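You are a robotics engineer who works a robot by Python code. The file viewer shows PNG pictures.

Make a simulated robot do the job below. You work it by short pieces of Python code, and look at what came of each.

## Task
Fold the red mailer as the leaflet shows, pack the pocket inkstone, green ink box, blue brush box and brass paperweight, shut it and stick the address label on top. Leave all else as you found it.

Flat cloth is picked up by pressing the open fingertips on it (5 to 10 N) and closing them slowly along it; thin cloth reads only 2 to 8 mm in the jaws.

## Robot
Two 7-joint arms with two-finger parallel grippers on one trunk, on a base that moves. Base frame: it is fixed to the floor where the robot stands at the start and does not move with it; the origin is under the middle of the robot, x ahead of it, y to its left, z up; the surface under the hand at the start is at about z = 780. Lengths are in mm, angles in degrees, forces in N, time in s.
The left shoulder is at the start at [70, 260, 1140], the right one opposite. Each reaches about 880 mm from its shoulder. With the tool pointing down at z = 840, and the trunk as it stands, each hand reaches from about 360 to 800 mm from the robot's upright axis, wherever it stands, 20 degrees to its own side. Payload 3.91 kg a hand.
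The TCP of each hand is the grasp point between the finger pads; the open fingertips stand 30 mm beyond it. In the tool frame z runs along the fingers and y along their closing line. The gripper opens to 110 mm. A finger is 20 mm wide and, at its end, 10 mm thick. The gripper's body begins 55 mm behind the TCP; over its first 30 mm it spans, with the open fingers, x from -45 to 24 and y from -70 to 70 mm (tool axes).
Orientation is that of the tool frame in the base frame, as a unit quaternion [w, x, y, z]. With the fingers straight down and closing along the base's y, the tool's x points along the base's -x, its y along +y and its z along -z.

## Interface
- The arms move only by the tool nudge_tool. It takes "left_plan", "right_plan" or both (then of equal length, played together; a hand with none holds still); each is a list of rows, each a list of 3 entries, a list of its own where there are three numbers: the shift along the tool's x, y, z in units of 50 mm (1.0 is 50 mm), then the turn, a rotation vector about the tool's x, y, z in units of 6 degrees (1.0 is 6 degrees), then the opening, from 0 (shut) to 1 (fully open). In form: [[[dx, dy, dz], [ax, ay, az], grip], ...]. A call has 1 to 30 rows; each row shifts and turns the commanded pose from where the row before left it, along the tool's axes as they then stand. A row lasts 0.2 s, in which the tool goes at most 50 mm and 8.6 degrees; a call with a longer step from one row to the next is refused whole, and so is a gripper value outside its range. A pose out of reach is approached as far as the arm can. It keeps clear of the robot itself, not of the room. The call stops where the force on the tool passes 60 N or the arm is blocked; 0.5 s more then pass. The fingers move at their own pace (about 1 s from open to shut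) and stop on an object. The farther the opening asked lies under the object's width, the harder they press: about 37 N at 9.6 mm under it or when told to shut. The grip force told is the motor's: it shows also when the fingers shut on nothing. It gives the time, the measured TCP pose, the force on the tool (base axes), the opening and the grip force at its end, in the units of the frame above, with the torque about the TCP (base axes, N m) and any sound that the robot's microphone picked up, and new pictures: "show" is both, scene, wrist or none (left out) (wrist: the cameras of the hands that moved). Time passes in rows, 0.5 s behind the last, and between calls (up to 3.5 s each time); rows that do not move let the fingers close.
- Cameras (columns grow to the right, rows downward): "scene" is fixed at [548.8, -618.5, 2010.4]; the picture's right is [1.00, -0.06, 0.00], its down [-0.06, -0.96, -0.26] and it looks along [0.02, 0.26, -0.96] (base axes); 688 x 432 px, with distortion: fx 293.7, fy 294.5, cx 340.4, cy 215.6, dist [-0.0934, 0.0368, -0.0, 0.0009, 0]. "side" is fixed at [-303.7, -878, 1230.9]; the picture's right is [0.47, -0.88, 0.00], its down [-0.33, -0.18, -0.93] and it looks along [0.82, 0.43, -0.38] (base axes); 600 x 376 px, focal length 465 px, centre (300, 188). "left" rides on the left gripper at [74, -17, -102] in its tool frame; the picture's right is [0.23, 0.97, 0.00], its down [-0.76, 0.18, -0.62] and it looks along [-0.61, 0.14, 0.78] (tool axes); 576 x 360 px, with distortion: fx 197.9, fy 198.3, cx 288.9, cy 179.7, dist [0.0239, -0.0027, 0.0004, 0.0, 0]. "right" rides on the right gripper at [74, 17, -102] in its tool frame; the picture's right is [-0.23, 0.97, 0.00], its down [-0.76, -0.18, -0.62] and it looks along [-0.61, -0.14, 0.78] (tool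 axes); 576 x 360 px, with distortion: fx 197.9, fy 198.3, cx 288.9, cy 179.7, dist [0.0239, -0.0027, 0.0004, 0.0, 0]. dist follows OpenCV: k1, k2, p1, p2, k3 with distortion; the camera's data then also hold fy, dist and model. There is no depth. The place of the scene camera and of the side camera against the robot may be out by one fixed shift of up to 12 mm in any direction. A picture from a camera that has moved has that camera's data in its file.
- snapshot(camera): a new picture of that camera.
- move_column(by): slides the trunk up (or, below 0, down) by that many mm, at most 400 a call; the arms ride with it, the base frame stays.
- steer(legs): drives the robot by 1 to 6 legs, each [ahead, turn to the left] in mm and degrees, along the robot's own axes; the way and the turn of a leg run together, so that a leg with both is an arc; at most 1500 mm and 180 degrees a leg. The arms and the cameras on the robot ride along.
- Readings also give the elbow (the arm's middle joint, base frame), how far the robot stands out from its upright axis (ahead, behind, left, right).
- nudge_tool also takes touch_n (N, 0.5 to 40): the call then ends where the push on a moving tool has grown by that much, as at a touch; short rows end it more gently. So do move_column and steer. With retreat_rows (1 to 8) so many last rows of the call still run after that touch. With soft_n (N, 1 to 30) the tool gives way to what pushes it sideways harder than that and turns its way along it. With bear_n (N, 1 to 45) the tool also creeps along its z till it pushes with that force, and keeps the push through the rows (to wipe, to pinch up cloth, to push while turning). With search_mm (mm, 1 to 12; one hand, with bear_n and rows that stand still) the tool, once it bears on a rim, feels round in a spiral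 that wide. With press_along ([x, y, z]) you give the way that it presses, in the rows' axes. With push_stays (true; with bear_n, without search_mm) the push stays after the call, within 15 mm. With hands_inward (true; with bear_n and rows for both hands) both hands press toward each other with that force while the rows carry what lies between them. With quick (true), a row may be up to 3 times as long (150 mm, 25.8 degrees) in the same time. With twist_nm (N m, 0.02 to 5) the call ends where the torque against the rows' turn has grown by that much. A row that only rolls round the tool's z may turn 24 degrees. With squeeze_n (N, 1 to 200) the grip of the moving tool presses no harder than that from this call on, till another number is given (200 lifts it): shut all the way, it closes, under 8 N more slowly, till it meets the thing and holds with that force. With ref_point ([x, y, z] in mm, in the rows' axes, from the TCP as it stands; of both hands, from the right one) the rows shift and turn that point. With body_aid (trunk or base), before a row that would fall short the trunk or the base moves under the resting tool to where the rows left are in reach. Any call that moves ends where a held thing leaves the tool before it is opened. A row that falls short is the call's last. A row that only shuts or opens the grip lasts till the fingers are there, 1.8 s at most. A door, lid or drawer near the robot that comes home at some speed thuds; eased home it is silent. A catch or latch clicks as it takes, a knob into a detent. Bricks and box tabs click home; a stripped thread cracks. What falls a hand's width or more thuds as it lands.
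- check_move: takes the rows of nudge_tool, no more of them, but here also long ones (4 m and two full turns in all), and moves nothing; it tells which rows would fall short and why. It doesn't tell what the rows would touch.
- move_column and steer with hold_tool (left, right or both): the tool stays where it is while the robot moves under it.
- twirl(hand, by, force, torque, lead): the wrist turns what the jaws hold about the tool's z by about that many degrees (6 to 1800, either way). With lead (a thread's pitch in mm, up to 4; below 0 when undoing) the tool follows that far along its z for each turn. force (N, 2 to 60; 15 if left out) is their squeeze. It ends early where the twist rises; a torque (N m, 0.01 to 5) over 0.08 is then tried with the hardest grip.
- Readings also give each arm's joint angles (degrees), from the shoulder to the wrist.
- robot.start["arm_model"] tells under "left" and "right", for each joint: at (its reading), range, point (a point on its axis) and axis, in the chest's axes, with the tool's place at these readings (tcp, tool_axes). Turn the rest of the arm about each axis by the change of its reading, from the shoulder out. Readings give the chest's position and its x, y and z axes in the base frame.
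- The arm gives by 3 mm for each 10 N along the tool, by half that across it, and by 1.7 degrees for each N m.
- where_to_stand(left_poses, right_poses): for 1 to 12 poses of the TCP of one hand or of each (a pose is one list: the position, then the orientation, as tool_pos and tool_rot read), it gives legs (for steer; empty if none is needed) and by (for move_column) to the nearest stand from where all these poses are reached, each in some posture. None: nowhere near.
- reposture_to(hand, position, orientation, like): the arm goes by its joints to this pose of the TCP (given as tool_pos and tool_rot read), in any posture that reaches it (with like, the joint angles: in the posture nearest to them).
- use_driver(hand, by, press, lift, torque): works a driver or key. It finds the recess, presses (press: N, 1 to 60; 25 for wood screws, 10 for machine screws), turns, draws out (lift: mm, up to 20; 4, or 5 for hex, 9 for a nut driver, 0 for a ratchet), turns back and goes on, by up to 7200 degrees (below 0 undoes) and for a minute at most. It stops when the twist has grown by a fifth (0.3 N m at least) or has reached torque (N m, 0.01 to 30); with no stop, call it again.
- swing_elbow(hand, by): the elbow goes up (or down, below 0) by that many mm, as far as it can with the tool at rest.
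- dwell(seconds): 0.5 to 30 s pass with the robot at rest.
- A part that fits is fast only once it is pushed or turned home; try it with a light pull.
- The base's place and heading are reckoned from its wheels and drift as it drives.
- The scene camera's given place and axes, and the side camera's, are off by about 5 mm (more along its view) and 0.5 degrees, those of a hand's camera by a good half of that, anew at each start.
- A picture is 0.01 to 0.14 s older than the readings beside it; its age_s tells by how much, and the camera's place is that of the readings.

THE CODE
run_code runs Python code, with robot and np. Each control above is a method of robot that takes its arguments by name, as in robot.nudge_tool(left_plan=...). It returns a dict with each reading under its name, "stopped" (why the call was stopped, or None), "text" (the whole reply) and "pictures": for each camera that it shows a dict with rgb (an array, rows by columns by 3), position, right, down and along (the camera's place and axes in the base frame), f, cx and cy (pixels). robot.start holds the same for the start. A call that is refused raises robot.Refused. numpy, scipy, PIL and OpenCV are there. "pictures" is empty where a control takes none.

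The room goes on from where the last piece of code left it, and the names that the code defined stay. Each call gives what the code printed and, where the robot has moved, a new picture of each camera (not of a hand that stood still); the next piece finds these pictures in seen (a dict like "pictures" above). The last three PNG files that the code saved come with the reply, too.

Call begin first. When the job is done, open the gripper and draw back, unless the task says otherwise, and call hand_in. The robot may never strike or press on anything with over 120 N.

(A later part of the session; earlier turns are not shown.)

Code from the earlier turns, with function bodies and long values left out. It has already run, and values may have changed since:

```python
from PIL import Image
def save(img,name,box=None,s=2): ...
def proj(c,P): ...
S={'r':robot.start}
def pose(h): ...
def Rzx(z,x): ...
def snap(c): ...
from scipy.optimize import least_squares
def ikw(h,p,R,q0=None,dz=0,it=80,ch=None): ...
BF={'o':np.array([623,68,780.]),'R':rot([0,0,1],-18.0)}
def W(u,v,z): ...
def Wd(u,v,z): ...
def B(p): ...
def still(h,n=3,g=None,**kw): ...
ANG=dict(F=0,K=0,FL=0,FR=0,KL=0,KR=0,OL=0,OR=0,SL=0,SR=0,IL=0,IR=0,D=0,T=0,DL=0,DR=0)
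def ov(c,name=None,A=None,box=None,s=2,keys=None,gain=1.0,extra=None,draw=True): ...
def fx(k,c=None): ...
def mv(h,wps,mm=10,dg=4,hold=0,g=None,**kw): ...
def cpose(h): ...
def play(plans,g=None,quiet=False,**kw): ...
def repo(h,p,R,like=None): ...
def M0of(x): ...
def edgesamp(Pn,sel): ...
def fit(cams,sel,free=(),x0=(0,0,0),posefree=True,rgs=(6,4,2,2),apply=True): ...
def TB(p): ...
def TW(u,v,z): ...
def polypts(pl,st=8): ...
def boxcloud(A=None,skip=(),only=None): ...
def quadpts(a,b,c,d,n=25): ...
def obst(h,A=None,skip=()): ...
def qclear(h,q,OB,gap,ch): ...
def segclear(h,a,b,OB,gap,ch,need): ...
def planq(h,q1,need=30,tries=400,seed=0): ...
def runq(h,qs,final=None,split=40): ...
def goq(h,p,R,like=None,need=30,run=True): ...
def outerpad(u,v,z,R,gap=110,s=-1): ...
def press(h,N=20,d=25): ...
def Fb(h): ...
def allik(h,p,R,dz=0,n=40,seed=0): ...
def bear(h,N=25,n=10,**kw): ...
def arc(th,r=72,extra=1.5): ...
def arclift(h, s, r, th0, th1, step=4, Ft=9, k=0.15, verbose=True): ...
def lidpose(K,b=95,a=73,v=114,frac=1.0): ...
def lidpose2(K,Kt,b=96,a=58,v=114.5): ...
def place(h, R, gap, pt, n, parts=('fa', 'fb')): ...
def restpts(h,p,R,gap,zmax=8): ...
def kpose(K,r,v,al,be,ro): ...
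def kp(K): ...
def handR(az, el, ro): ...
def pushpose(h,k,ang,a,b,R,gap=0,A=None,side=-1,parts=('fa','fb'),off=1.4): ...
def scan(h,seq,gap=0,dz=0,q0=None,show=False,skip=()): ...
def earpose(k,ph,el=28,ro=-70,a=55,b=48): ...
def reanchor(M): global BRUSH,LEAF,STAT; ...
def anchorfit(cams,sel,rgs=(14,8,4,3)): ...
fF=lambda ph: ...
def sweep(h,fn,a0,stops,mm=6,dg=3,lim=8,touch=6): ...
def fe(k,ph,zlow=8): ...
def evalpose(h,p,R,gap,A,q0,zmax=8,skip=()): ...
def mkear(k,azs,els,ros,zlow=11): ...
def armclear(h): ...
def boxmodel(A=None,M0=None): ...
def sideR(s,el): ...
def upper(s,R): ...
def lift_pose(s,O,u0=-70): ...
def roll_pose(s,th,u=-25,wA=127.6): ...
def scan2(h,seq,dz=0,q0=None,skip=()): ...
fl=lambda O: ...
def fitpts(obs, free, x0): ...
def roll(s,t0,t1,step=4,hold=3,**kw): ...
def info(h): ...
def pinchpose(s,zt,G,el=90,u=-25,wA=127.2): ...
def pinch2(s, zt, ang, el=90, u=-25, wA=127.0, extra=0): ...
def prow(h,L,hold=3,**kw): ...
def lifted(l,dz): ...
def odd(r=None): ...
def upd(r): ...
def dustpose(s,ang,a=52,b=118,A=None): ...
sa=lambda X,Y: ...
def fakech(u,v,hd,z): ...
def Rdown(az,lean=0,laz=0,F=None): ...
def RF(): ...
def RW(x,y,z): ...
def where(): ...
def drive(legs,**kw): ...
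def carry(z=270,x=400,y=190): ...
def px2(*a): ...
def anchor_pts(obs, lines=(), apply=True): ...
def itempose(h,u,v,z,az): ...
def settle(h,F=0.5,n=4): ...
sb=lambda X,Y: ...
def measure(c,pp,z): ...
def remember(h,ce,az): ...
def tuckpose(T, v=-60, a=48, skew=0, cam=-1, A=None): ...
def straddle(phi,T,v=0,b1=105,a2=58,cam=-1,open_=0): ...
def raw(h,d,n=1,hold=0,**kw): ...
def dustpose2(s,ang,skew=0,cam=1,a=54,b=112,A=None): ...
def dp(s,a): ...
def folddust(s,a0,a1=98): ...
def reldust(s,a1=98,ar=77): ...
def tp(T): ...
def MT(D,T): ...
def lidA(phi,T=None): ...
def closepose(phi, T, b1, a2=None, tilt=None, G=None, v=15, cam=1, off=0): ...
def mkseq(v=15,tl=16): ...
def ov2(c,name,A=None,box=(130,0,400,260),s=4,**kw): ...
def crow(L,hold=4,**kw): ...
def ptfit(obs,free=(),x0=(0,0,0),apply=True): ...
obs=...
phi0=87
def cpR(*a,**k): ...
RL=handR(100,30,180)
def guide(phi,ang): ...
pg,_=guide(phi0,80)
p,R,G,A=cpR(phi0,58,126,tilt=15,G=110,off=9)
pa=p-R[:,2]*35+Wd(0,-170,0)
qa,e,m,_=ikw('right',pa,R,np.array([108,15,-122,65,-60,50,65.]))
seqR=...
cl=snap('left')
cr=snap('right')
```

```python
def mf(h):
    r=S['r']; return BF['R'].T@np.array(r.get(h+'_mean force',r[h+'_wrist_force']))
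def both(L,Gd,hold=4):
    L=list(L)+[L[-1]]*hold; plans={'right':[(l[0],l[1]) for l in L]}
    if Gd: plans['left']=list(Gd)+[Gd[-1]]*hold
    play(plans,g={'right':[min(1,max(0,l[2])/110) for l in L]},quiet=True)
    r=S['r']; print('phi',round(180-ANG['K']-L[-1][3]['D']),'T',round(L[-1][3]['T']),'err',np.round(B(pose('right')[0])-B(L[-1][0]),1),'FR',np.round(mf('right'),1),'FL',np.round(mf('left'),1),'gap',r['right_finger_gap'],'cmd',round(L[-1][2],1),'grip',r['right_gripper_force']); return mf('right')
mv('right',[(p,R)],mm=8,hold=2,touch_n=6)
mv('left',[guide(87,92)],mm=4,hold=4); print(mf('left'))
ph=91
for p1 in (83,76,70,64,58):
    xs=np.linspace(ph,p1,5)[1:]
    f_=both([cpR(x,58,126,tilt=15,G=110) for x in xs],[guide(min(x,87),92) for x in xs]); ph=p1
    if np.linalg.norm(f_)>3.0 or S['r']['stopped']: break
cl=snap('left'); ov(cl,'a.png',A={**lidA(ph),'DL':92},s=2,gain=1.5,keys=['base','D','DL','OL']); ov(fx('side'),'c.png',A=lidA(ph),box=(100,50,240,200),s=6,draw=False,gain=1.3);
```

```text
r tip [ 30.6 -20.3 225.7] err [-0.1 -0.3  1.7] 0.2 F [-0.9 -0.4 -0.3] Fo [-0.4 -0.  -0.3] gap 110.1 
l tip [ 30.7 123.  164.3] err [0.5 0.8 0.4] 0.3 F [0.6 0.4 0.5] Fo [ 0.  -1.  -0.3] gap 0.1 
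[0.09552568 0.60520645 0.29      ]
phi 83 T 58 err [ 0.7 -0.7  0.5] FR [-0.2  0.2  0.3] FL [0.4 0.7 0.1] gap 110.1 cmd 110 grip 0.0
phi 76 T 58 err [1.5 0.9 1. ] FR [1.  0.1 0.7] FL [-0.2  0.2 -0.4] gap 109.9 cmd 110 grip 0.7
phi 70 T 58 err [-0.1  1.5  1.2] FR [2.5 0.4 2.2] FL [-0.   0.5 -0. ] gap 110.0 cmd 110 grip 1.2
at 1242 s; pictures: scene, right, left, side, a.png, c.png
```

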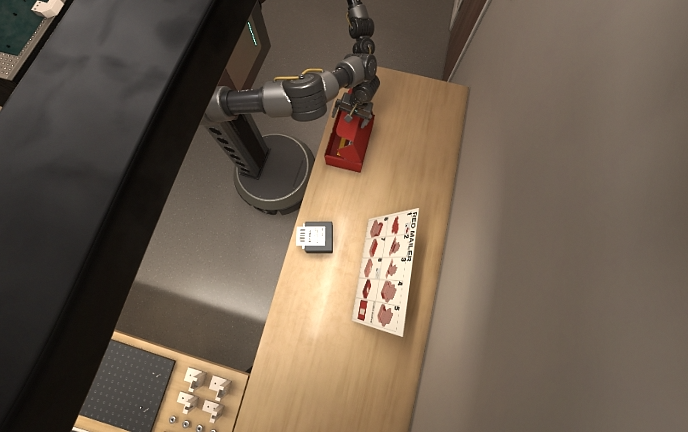

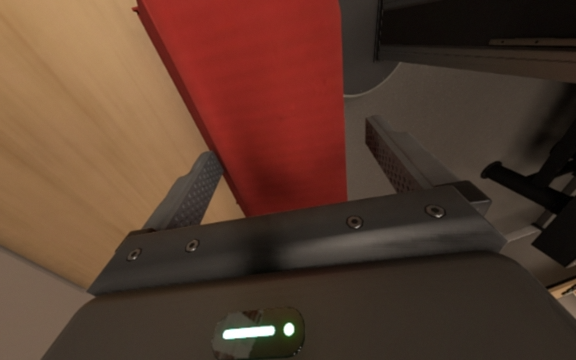

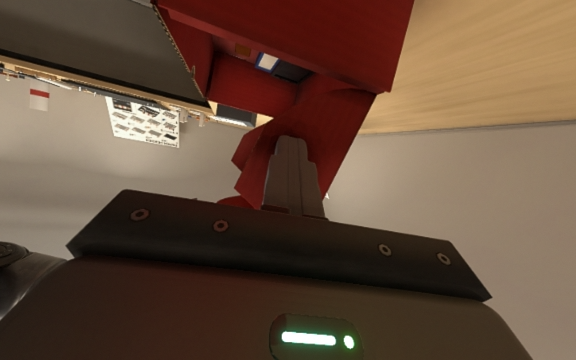

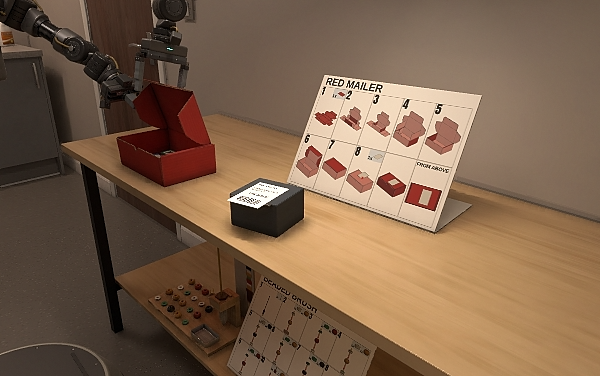

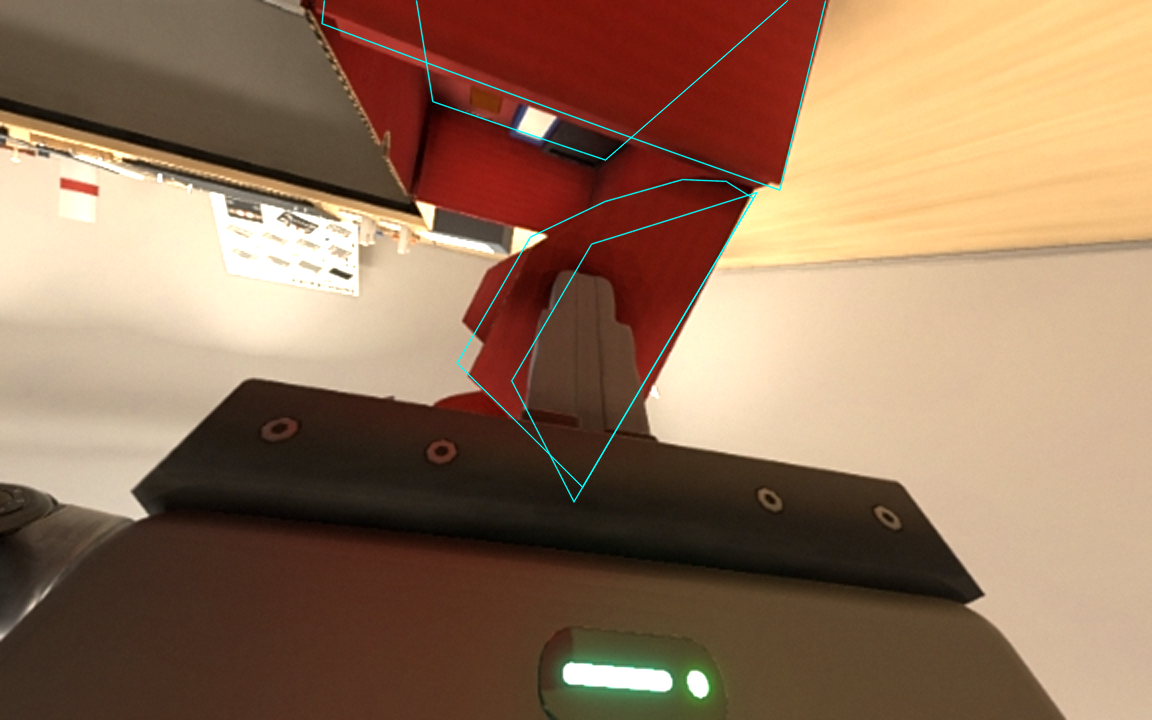

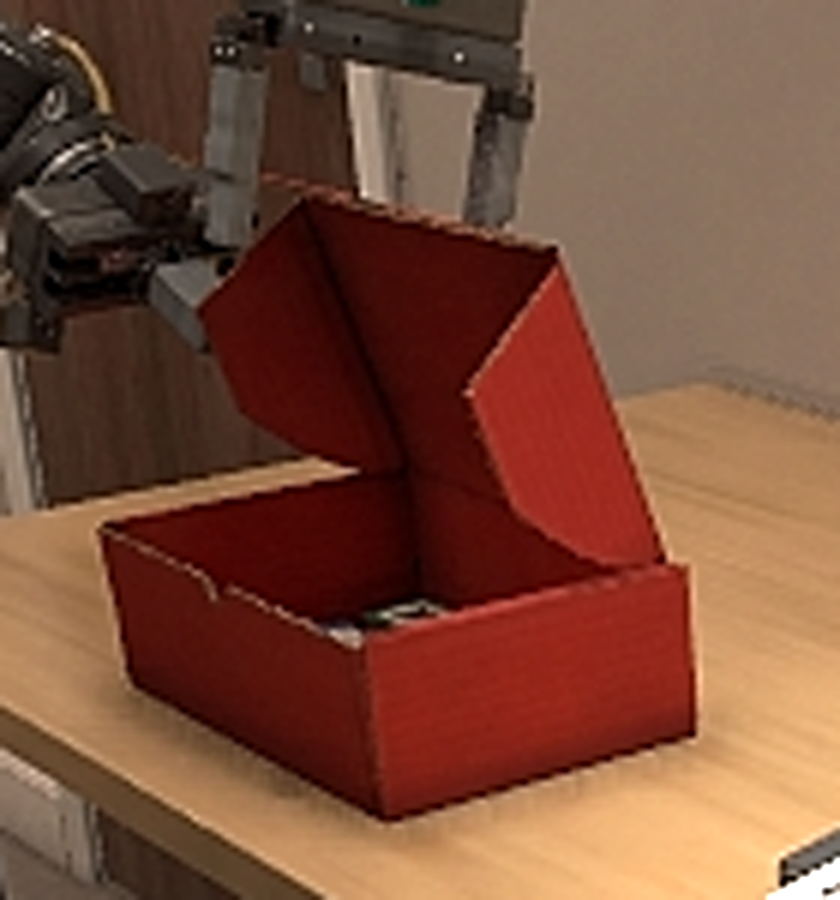

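```python
import inspect
A=lidA(70)
cl=snap('left'); cr=snap('right'); cs=snap('side'); cc=snap('scene')
ov(cl,'l.png',A=A,s=2,draw=False,gain=1.2); ov(cr,'r.png',A=A,s=2,draw=False,gain=1.2)
a=ov(fx('side'),None,A=A,box=(100,50,240,200),s=5,draw=False); b=ov(fx('scene'),None,A=A,box=(290,70,400,190),s=6,draw=False)
H=max(a.shape[0],b.shape[0]); im=np.zeros((H,a.shape[1]+b.shape[1],3),np.uint8); im[:a.shape[0],:a.shape[1]]=a; im[:b.shape[0],a.shape[1]:]=b
Image.fromarray(im).save('s.png')
print(B(pose('left')[0]),B(pose('right')[0]))
print(RL)
```

```text
[  2.11715357 148.32297236 158.3       ] [ -7.23829955 -18.48013162 246.7       ]
[[ 6.24699403e-02  9.92164314e-01 -1.08201110e-01]
 [ 4.96082157e-01 -1.24939881e-01 -8.59239501e-01]
 [-8.66025404e-01 -1.06057524e-16 -5.00000000e-01]]
at 1242 s; pictures: l.png, r.png, s.png
```

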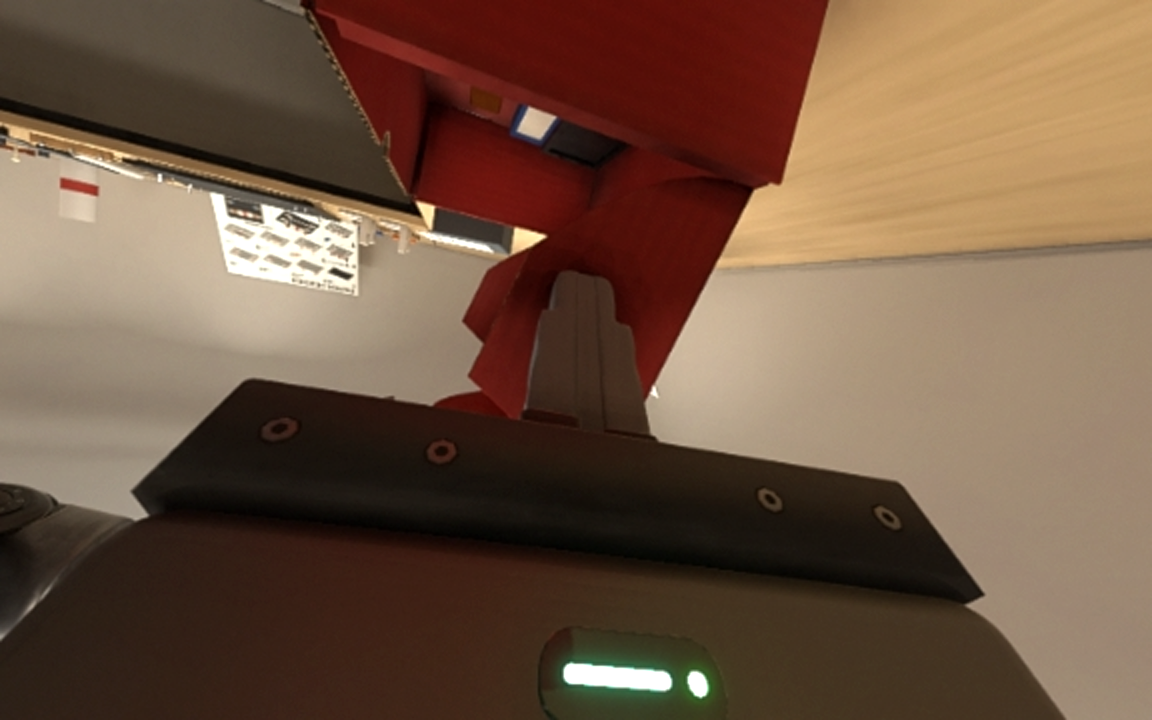

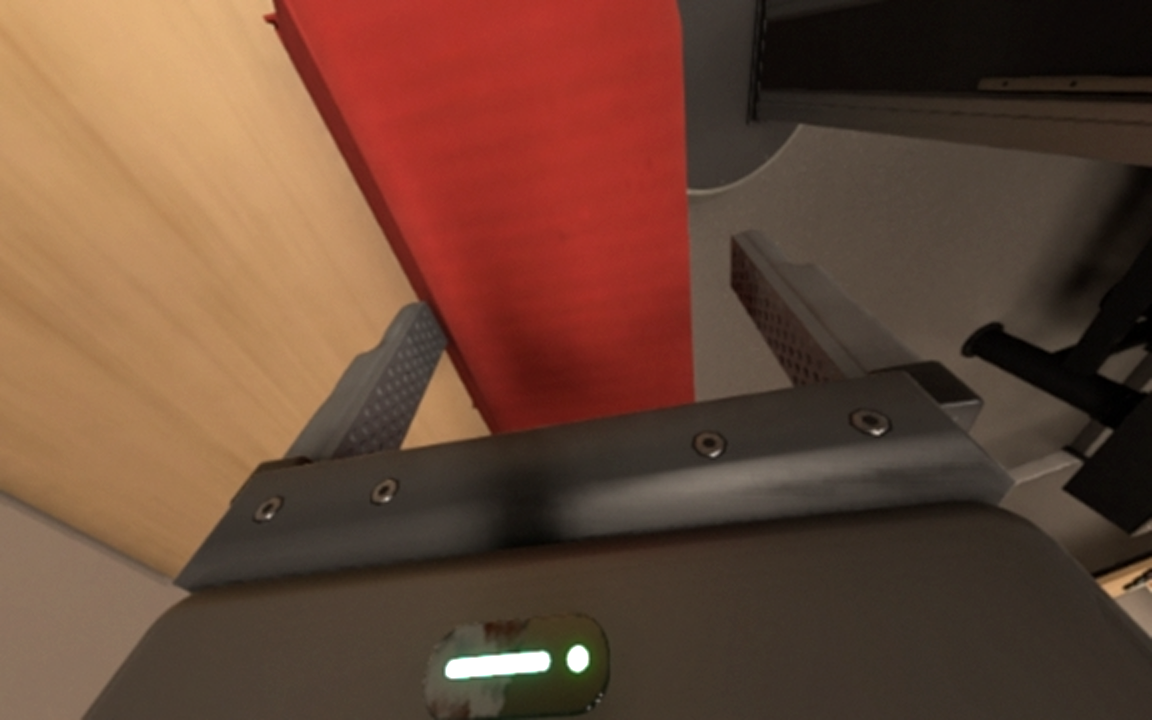

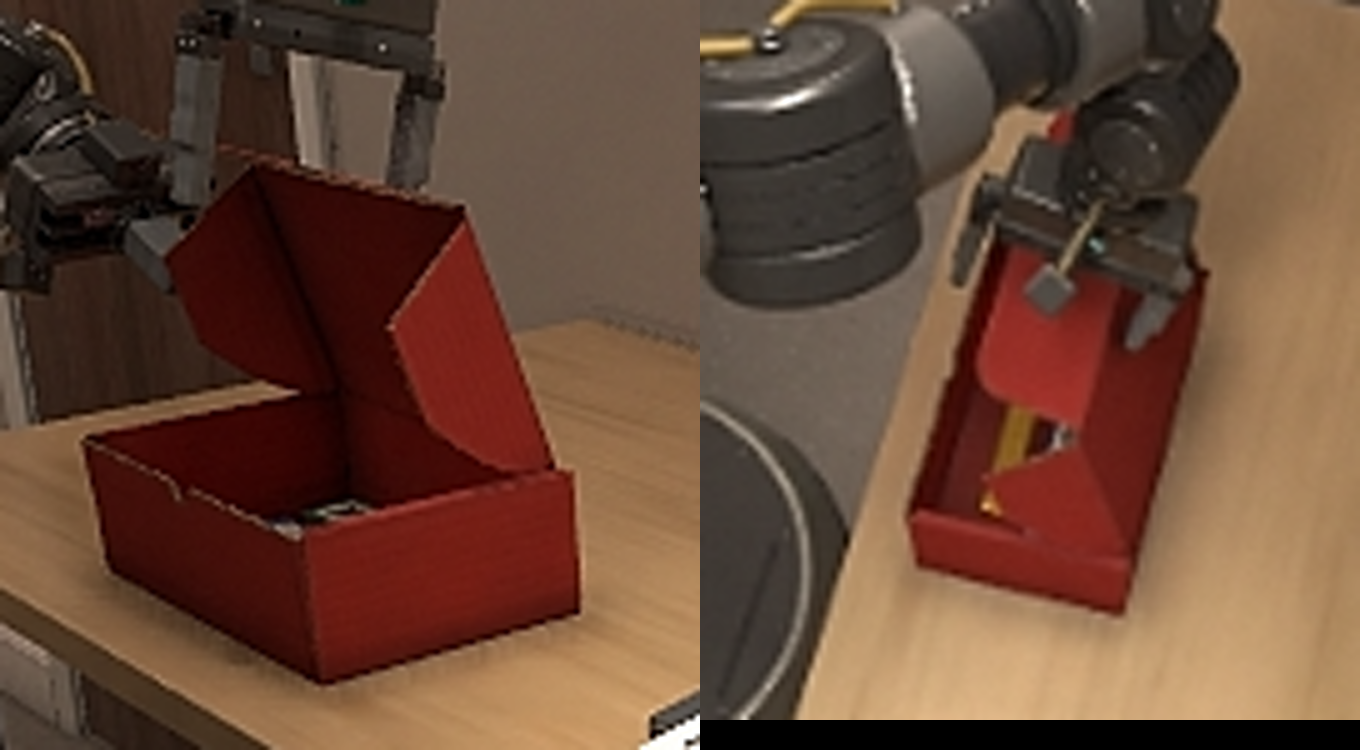

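```python
im=ov(cl,None,A=A,box=(190,20,410,200),s=6,draw=False,gain=2.2); Image.fromarray(im[::-1,::-1]).save('l.png')
im=ov(cl,None,A={**A,'DL':92},box=(190,20,410,200),s=6,draw=True,keys=['D','DL','DR','SL','SR','K'],gain=2.2); Image.fromarray(im[::-1,::-1]).save('l2.png')
# average several side pictures for less grain
ims=[np.asarray(snap('side')['rgb']).astype(float) for _ in range(4)]
m=np.mean(ims,0); save(np.clip(m*1.5,0,255),'s.png',box=(170,85,230,165),s=12)
```

```text
at 1242 s; pictures: l.png, l2.png, s.png
```

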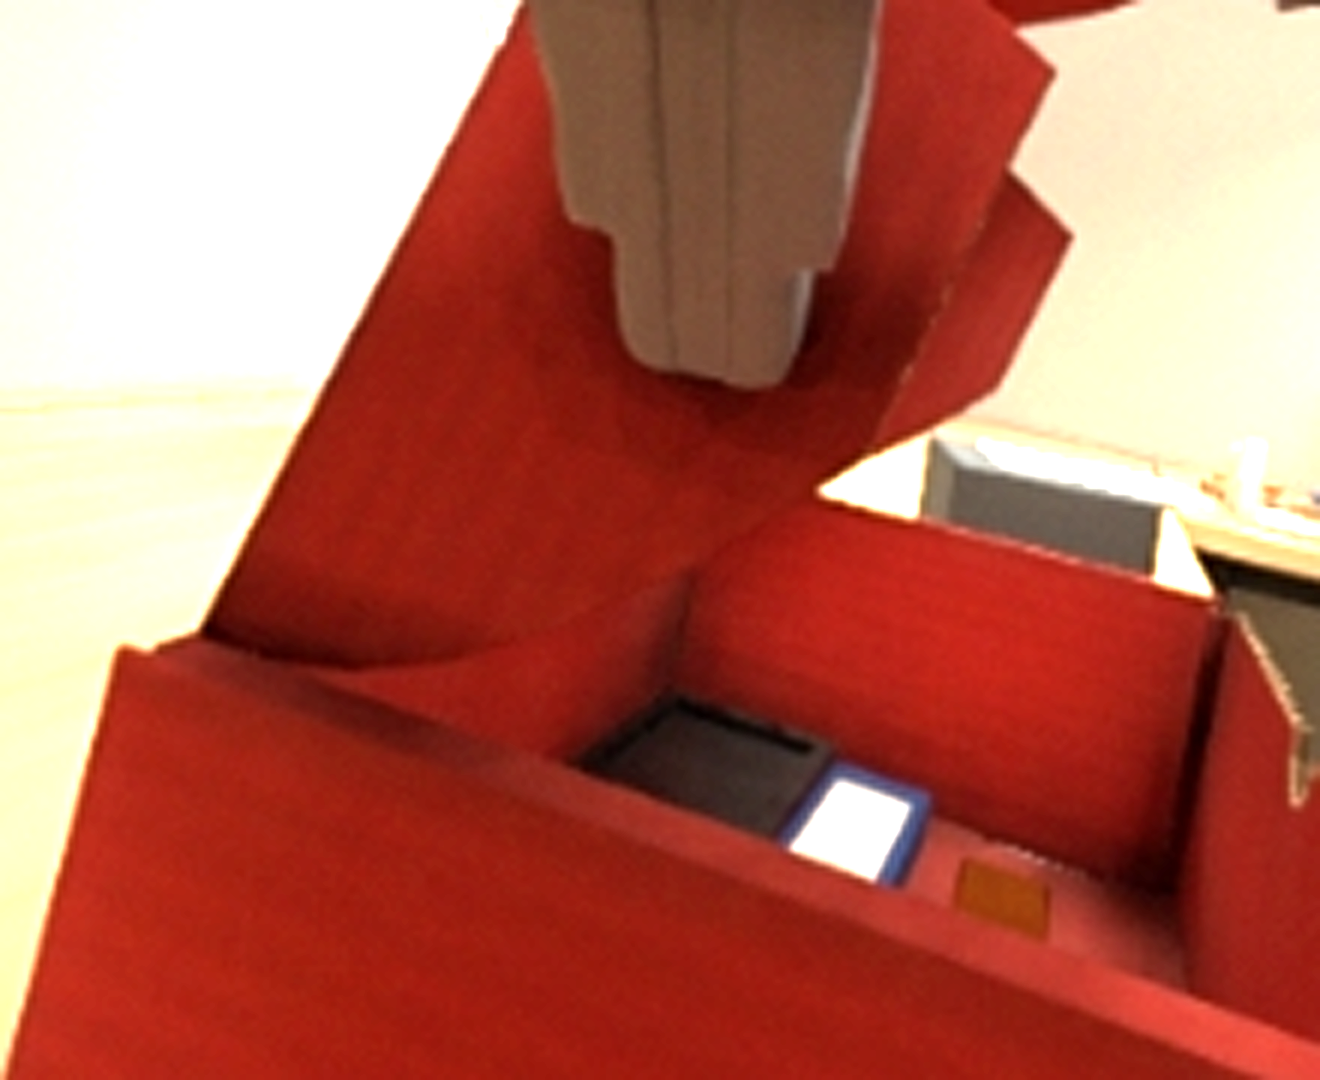

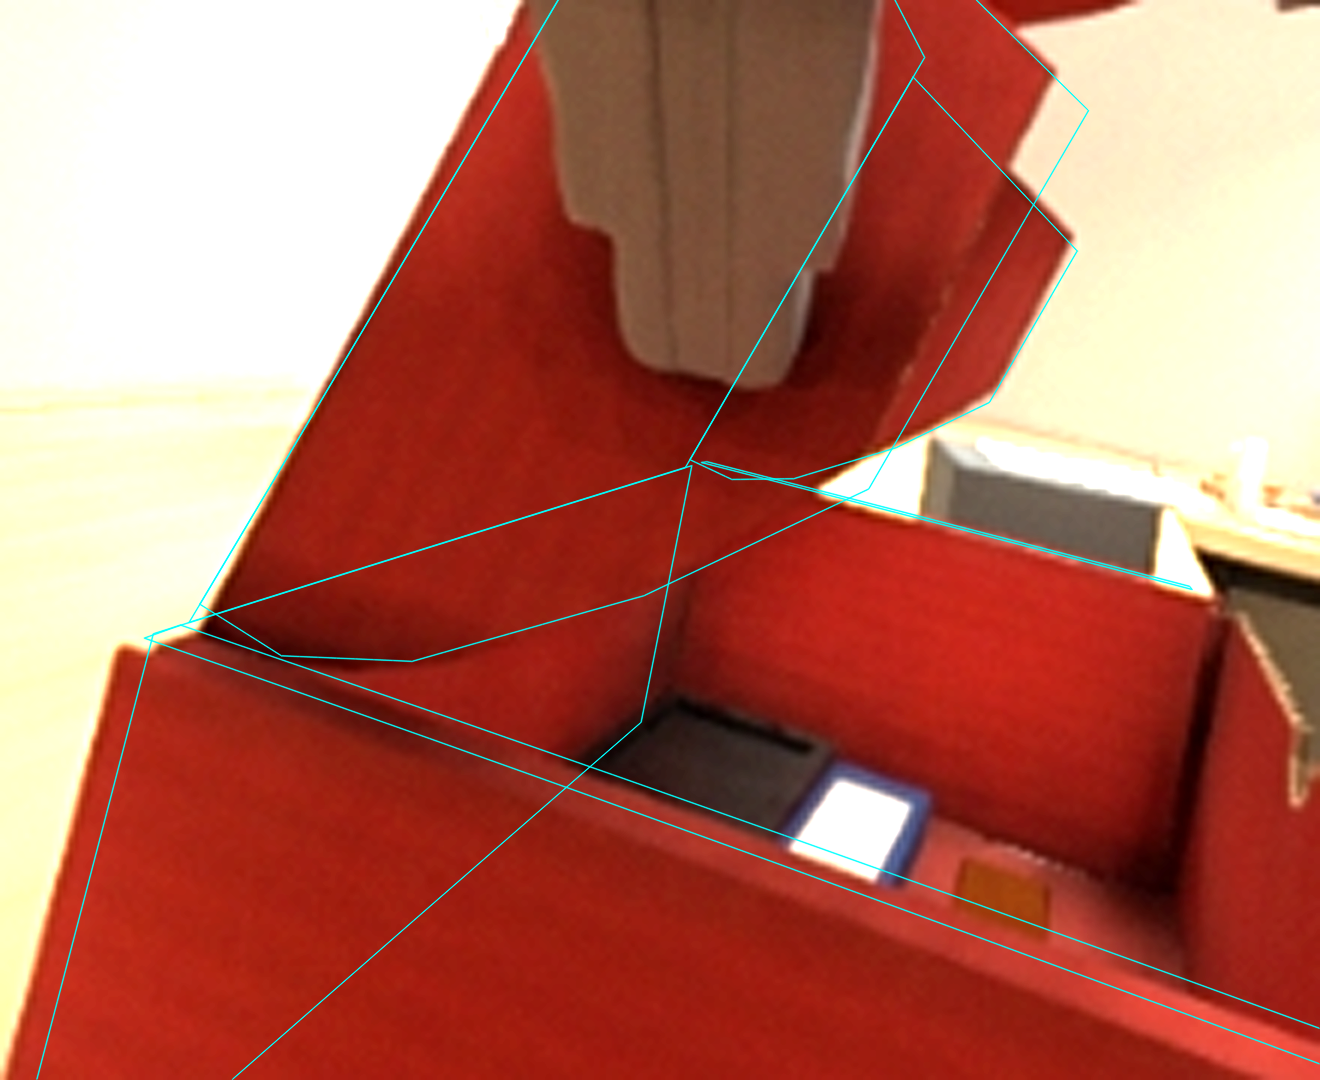

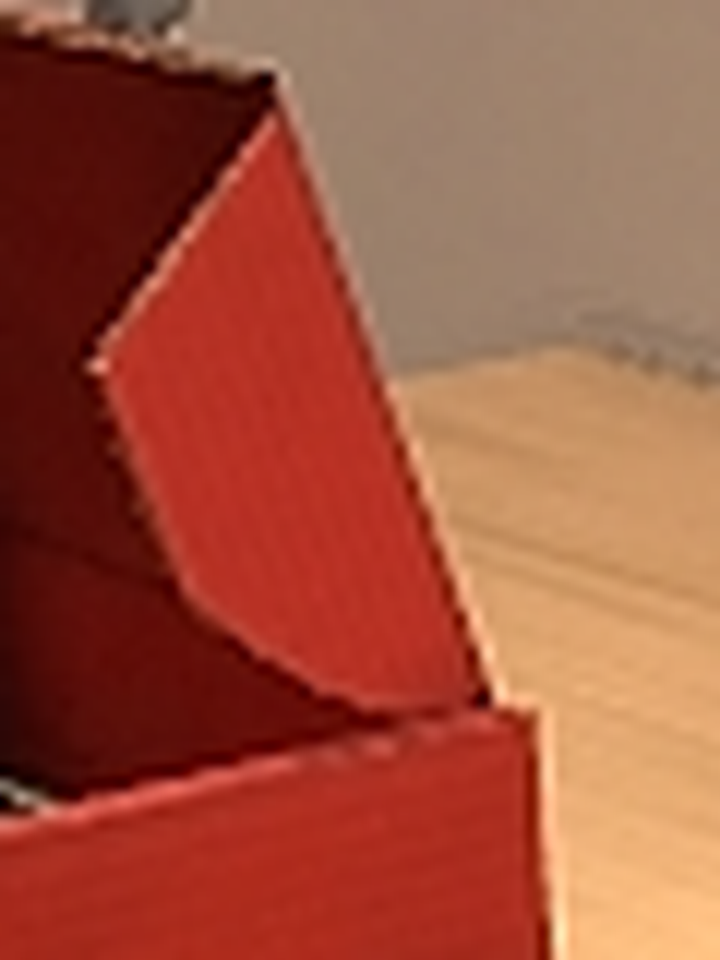

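```python
def corner(phi,ang=93,G=72,s=-1,lean=18,bb=116,offA=0,offB=0,up=0):
    k='DL' if s>0 else 'DR'; A={**lidA(phi),k:ang}; Pn=boxmodel(A); MD,MF=Pn['D'][0],Pn[k][0]
    eb,en=MD[:3,0],MD[:3,2]; ev=Wd(0,s,0)
    out=(ev-en)/np.sqrt(2); c_,s_=np.cos(np.radians(lean)),np.sin(np.radians(lean))
    z=-eb*c_-out*s_; x=out*c_-eb*s_; R=Rzx(z,x)
    sB=np.sign(R[:,1]@(ev+en))
    cA=R@[-10,-sB*G/2,30]; cB=R@[-10,sB*G/2,30]
    nF=MF[:3,2]
    Mx=np.array([en,nF,eb]); rhs=np.array([en@(MD[:3,3]-cA)-1.4-offA, nF@(MF[:3,3]-cB)-1.4-offB, eb@(MD[:3,3]-cB)+bb])
    p=np.linalg.solve(Mx,rhs)
    aB=MF[:3,0]@(p+cB-MF[:3,3])
    return p-z*up,R,G,A,aB
for ph_ in (87,70,50,40): 
    c=corner(ph_); print(ph_,np.round(B(c[0])),round(c[4],1),np.round(BF['R'].T@c[1][:,2],2),np.round(BF['R'].T@c[1][:,0],2))
print(S['r']['right_joint_angles'] if 'right_joint_angles' in S['r'] else list(S['r'].keys()))
```

```text
87 [  62. -103.  224.] 49.5 [-0.17  0.22 -0.96] [ 0.69 -0.67 -0.27]
70 [  21. -103.  213.] 49.5 [ 0.12  0.22 -0.97] [ 0.74 -0.67 -0.06]
50 [ -19. -103.  185.] 49.5 [ 0.44  0.22 -0.87] [ 0.71 -0.67  0.2 ]
40 [ -35. -103.  166.] 49.5 [ 0.59  0.22 -0.78] [ 0.67 -0.67  0.32]
['stopped', 'text', 't', 'left_tool_pos', 'left_tool_rot', 'left_wrist_force', 'left_mean force', 'left_moment', 'left_finger_gap', 'left_gripper_force', 'left_joint angles', 'left_elbow', 'right_tool_pos', 'right_tool_rot', 'right_wrist_force', 'right_mean force', 'right_moment', 'right_finger_gap', 'right_gripper_force', 'right_joint angles', 'right_elbow', "left joints allow a turn about the tool's z of", "right joints allow a turn about the tool's z of", 'trunk travel left (down, up)', 'robot x, y, heading', 'stands out', 'chest position', 'chest axes', 'pictures']
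at 1242 s; pictures: none, as the robot has not moved
```

```python
seq=[(corner(f)[:2],corner(f)[3]) for f in (87,80,72,64,56,48)]
print(scan('right',seq,gap=72,q0=np.array(S['r']['right_joint angles']),show=True))
seq=[(guide(f,93),{**lidA(f),'DL':93}) for f in (80,72,64,56,48)]
print(scan('left',seq,gap=0,q0=np.array(S['r']['left_joint angles']),show=True))
Ls=[closepose(50,58,126,tilt=15,G=110,v=40),closepose(42,58,126,tilt=15,G=110,v=40)]+[closepose(f,T,112,52,v=40) for f,T in [(42,58),(40,70),(37,88),(34,103),(24,103)]]+[closepose(f,95,112,tilt=t,G=100,v=40) for f,t in [(20,-25),(10,-12),(0,0)]]
print([round(l[2]) for l in Ls])
print(scan('left',[((l[0],l[1]),l[3]) for l in Ls],gap=110,show=True))
```

```text
{'D': 3, 'DR': 93} [  62. -103.  224.] [ 102.    9. -121.   73.  -57.   34.   21.] [  0.  26.   7. 268. 194.]
{'D': 10, 'DR': 93} [  45. -103.  221.] [ 102.   14. -117.   86.  -55.   20.   26.] [  0.  29.   7. 262. 190.]
{'D': 18, 'DR': 93} [  26. -103.  215.] [ 101.   18. -115.   98.  -54.    6.   31.] [  0.  30.   7. 252. 185.]
{'D': 26, 'DR': 93} [   8. -103.  206.] [ 100.   20. -114.  107.  -54.   -8.   34.] [  0.  30.   7. 238. 181.]
{'D': 34, 'DR': 93} [  -8. -103.  195.] [  97.   21. -114.  115.  -54.  -23.   37.] [  0.  29.   7. 217. 178.]
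{'D': 42, 'DR': 93} [ -23. -103.  181.] [  94.   21. -115.  121.  -55.  -38.   40.] [  0.  23.   7. 194. 175.]
{'err': 0, 'marg': 23, 'clear': 7, 'zmin': 194, 'other': 175, 'q0': [105, -6, -117, 75, -69, 36, 77]}
{'D': 10, 'DL': 93} [ 15. 147. 172.] [ 67.  52. -94. 103. -20.  13.  59.] [  0.  41.  22. 138. 132.]
{'D': 18, 'DL': 93} [  4. 147. 162.] [ 62.  52. -89. 104. -22.  12.  57.] [  0.  40.  22. 128. 137.]
{'D': 26, 'DL': 93} [ -5. 147. 150.] [ 58.  52. -86. 105. -23.  11.  55.] [  0.  39.  22. 117. 143.]
{'D': 34, 'DL': 93} [-13. 147. 138.] [ 55.  52. -84. 104. -23.  10.  53.] [  0.  40.  22. 104. 150.]
{'D': 42, 'DL': 93} [-18. 147. 125.] [ 53.  52. -83. 104. -23.  10.  51.] [  0.  40.  22.  91. 158.]
{'err': 0, 'marg': 39, 'clear': 22, 'zmin': 91, 'other': 132, 'q0': [75, 51, -111, 105, -8, 13, 62]}
[110, 110, 86, 81, 72, 63, 63, 100, 100, 100]
{'D': 40, 'T': 58} [-45.  40. 224.] [ 107.    3. -121.   94.  -59.   29.   94.] [  0.  25.  22. 259. -33.]
{'D': 48, 'T': 58} [-58.  40. 212.] [ 105.    4. -120.   97.  -58.   27.   96.] [  0.  26.  24. 247. -23.]
{'D': 48, 'T': 58} [-39.  40. 197.] [ 103.    3. -120.   95.  -59.   22.   94.] [  0.  25.  29. 238. -23.]
{'D': 50, 'T': 70} [-44.  40. 188.] [ 103.    4. -120.  102.  -59.    9.  100.] [  0.  25.  30. 240.  -6.]
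{'D': 53, 'T': 88} [-50.  40. 174.] [ 102.    1. -121.  110.  -61.   -9.  109.] [  0.  23.  32. 215.   1.]
{'D': 56, 'T': 103} [-53.  40. 163.] [ 101.   -4. -124.  116.  -65.  -24.  120.] [  0.  19.  35. 186.   4.]
{'D': 66, 'T': 103} [-64.  40. 138.] [  97.  -12. -130.  118.  -73.  -37.  136.] [  0.  11.  31. 147.  21.]
{'D': 70, 'T': 95} [-83.  40. 129.] [  96.   -8. -127.  118.  -69.  -31.  129.] [  0.  15.  22. 149.  25.]
{'D': 80, 'T': 95} [-85.  40. 123.] [  95.   -1. -122.  113.  -63.  -18.  114.] [  0.  21.  27. 162.  16.]
{'D': 90, 'T': 95} [-82.  40. 115.] [  93.    3. -120.  105.  -60.   -4.  103.] [  0.  24.  26. 170.  -6.]
{'err': 0, 'marg': 11, 'clear': 22, 'zmin': 147, 'other': -33, 'q0': [107, 3, -121, 94, -59, 29, 94]}
at 1242 s; pictures: none, as the robot has not moved
```

```python
fs=np.linspace(70,87,9)[1:]
both([cpR(f,58,126,tilt=15,G=110) for f in fs],[guide(f,92) for f in fs])
l=cpR(87,58,126,tilt=15,G=110,off=6); mv('right',[(l[0],l[1])],mm=5,hold=1)
mv('right',[(l[0]-l[1][:,2]*85,l[1])],mm=15,hold=1)
c=corner(87,80,G=100,offA=7,offB=7,up=75)
mv('right',[(c[0],c[1])],mm=15,dg=6,hold=3,g=100/110)
cr=snap('right'); ov(cr,'r.png',A=lidA(87),s=2,gain=1.2,keys=['D','DR','T','OR','SR'])
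ov(snap('side'),'s.png',A=lidA(87),box=(100,20,260,200),s=5,draw=False); print(c[4])
```

```text
phi 87 T 58 err [ 2.9 -1.1  0.4] FR [ 0.2 -0.1  0.1] FL [-0.   0.6 -0.6] gap 110.0 cmd 110 grip 0.0
r tip [ 28.7 -20.3 223.9] err [ 1.1 -0.1  0.1] 0.2 F [-0.   0.1  0.1] Fo [0.5 0.1 0.7] gap 110.0 
r tip [ 51.5 -22.5 306. ] err [ 1.9 -2.5  0.1] 0.2 F [-0.8 -0.1  1. ] Fo [-0.8 -0.1  0.2] gap 110.0 
r tip [  66.7 -123.6  269. ] err [ 0.2 -0.5  1.8] 0.3 F [-0.2 -0.5  0.7] Fo [-0.2  0.   0.9] gap 99.9 
64.75306740427992
at 1250 s; pictures: scene, right, left, side, r.png, s.png
```

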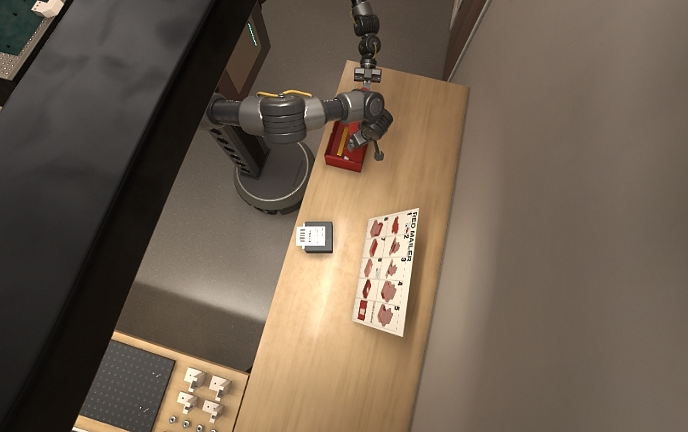

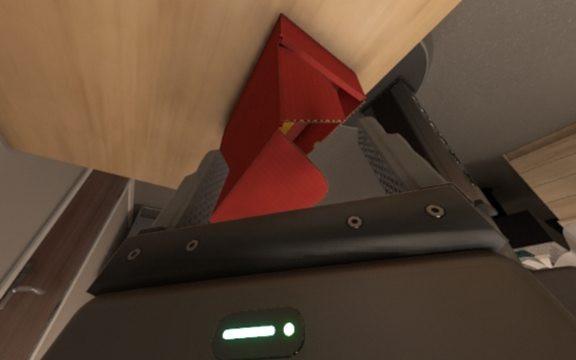

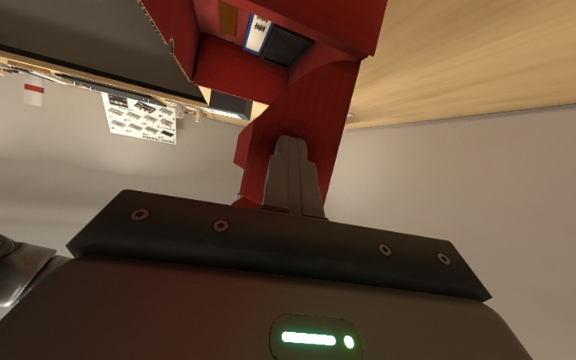

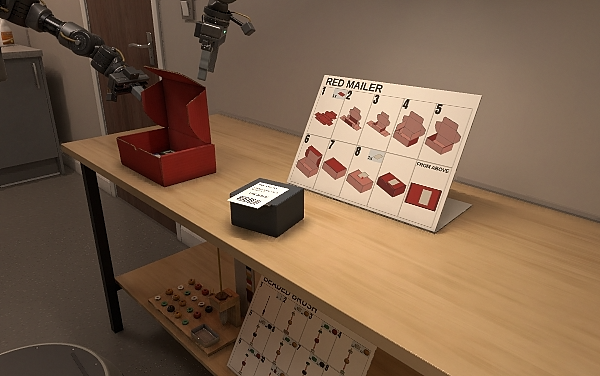

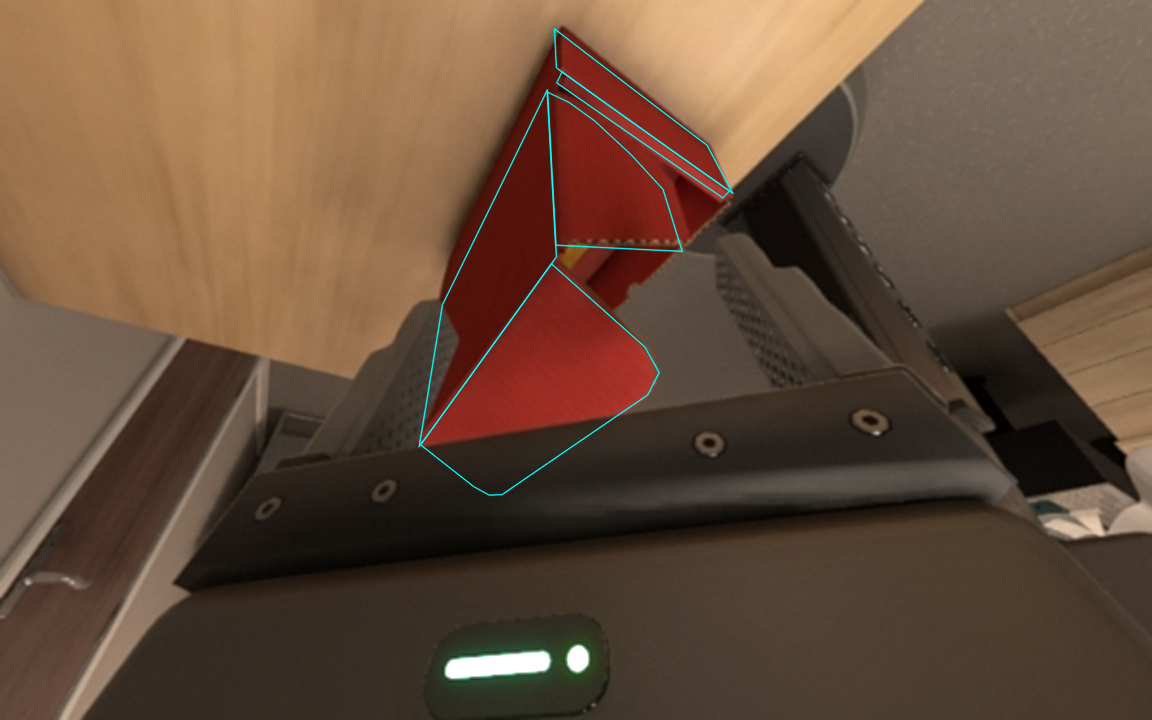

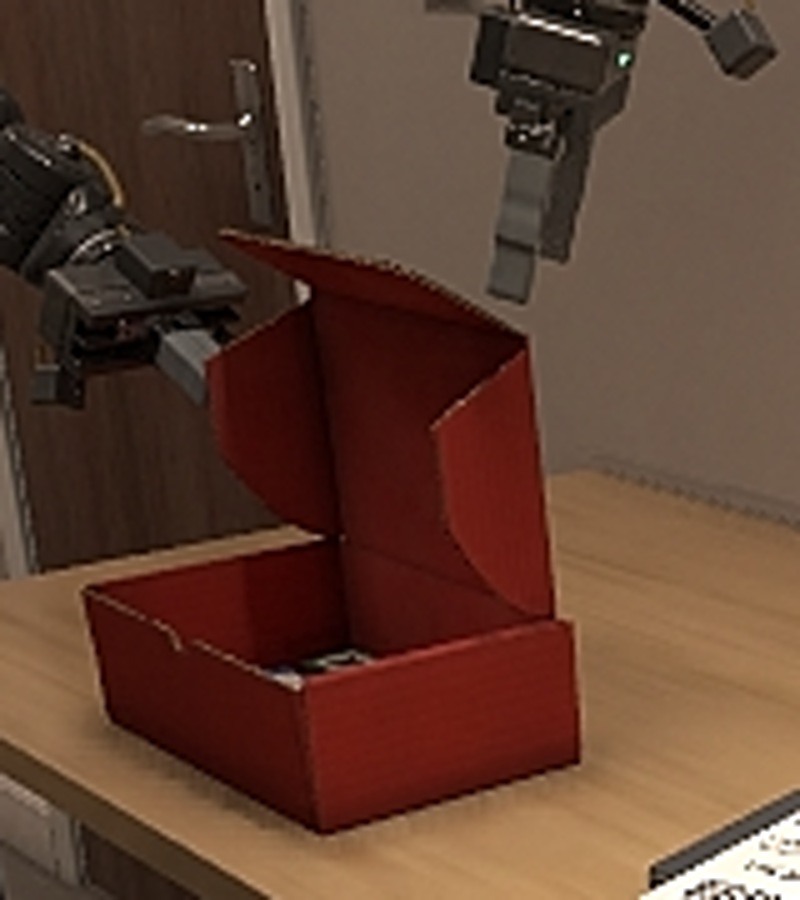

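```python
c=corner(87,79,G=100,offA=7,offB=7)
mv('right',[(c[0],c[1])],mm=10,hold=2,touch_n=3)
if not S['r']['stopped']:
    L=[corner(87,79+(94-79)*t,G=100-28*t,offA=7*(1-t),offB=7*(1-t)) for t in np.linspace(0,1,9)[1:]]
    L=[(l[0],l[1],l[2],{**l[3],'T':58}) for l in L]
    both(L,None)
cr=snap('right'); ov(cr,'r.png',A={**lidA(87),'DR':94},s=2,gain=1.3,keys=['D','DR','T','OR','SR'])
ov(snap('side'),'s.png',A=lidA(87),box=(100,20,260,200),s=5,draw=False)
```

```text
r tip [  52.5 -107.3  197.8] err [-1.4  0.6  2.7] 0.4 F [-0.2  0.2 -0.5] Fo [-0.6  0.9  0.6] gap 99.9 
phi 87 T 58 err [ 0.5 -0.3 -0.7] FR [-0.1 -1.1  0.1] FL [ 0.1  0.7 -0.2] gap 72.0 cmd 72.0 grip 0.3
at 1256 s; pictures: scene, right, side, r.png, s.png
```

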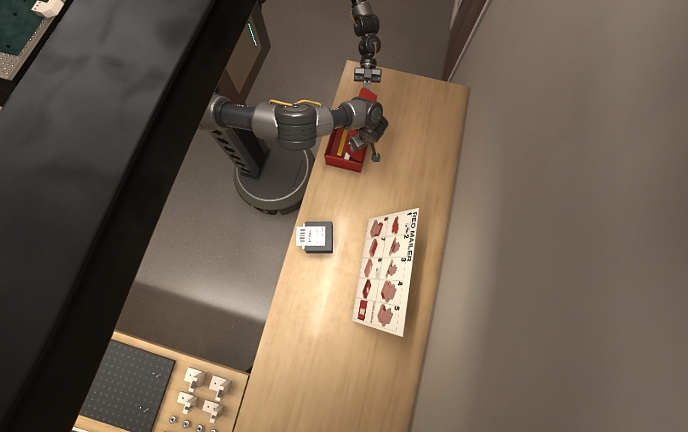

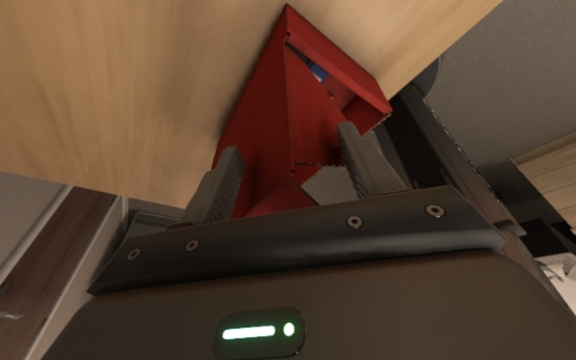

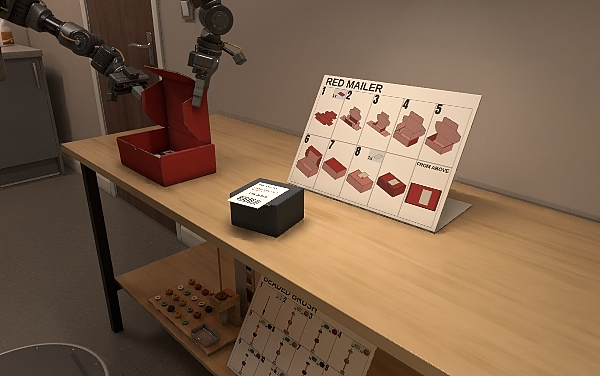

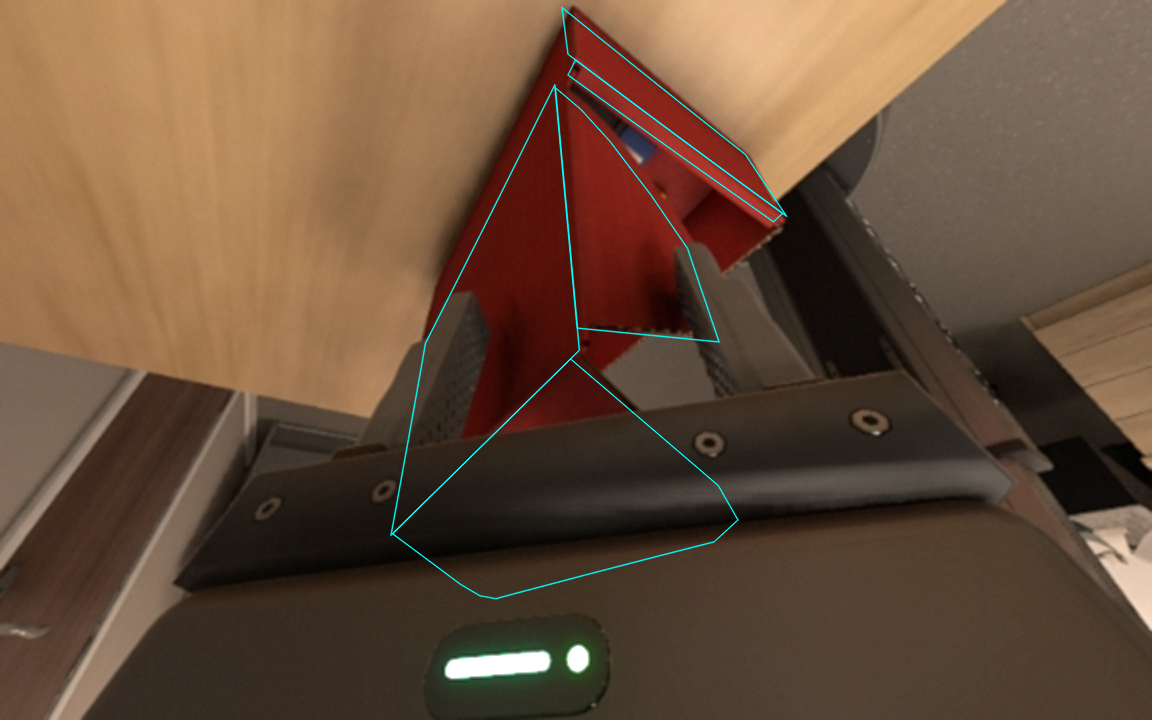

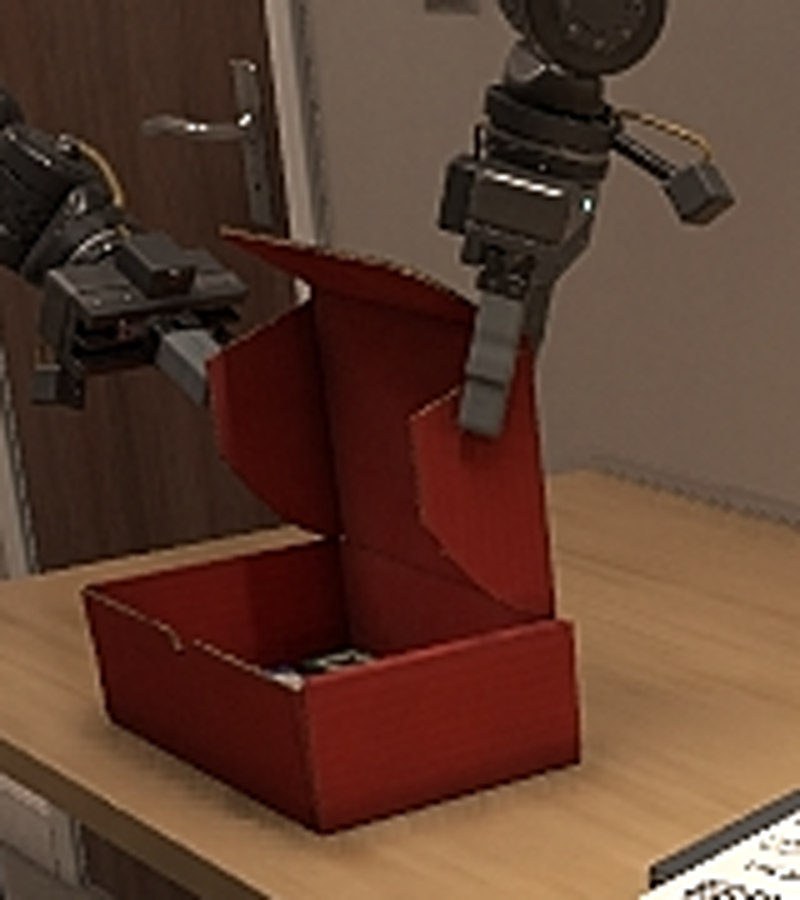

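```python
def cstep(f0,f1):
    fs=np.linspace(f0,f1,5)[1:]
    L=[corner(f,94) for f in fs]; L=[(l[0],l[1],l[2],{**l[3],'T':58}) for l in L]
    return both(L,[guide(f,94) for f in fs])
ph=87
for f in (80,75,70,66,62,58):
    F=cstep(ph,f); ph=f
    if np.linalg.norm(F[[0,2]])>3.6 or S['r']['stopped']: break
cr=snap('right'); ov(cr,'r.png',A={**lidA(ph),'DR':94},s=2,gain=1.3,keys=['D','DR','T','OR','SR'])
ov(snap('side'),'s.png',A=lidA(ph),box=(100,20,260,200),s=5,draw=False)
```

```text
phi 80 T 58 err [ 0.8 -1.6  1.7] FR [ 0.6 -0.7  0.1] FL [-0.   0.6  0. ] gap 71.9 cmd 72 grip 0.4
phi 75 T 58 err [0.4 0.5 2.6] FR [ 0.7 -1.  -0.4] FL [-0.   0.6  0.4] gap 72.0 cmd 72 grip 0.3
phi 70 T 58 err [ 0.  -0.6  1.7] FR [1.5 0.1 1.2] FL [-0.5  1.   0. ] gap 72.1 cmd 72 grip 0.7
phi 66 T 58 err [ 0.6 -0.7  1.2] FR [ 1.9 -0.5  0.3] FL [-0.3  0.8  0.1] gap 72.1 cmd 72 grip 0.9
phi 62 T 58 err [0.6 0.4 2.3] FR [ 1.  -1.4  2.1] FL [ 0.7  0.6 -0.4] gap 72.0 cmd 72 grip 0.6
phi 58 T 58 err [ 0.5 -0.4  2.4] FR [1.6 0.2 0.8] FL [0.2 0.4 0.4] gap 72.1 cmd 72 grip 0.7
at 1266 s; pictures: scene, right, left, side, r.png, s.png
```

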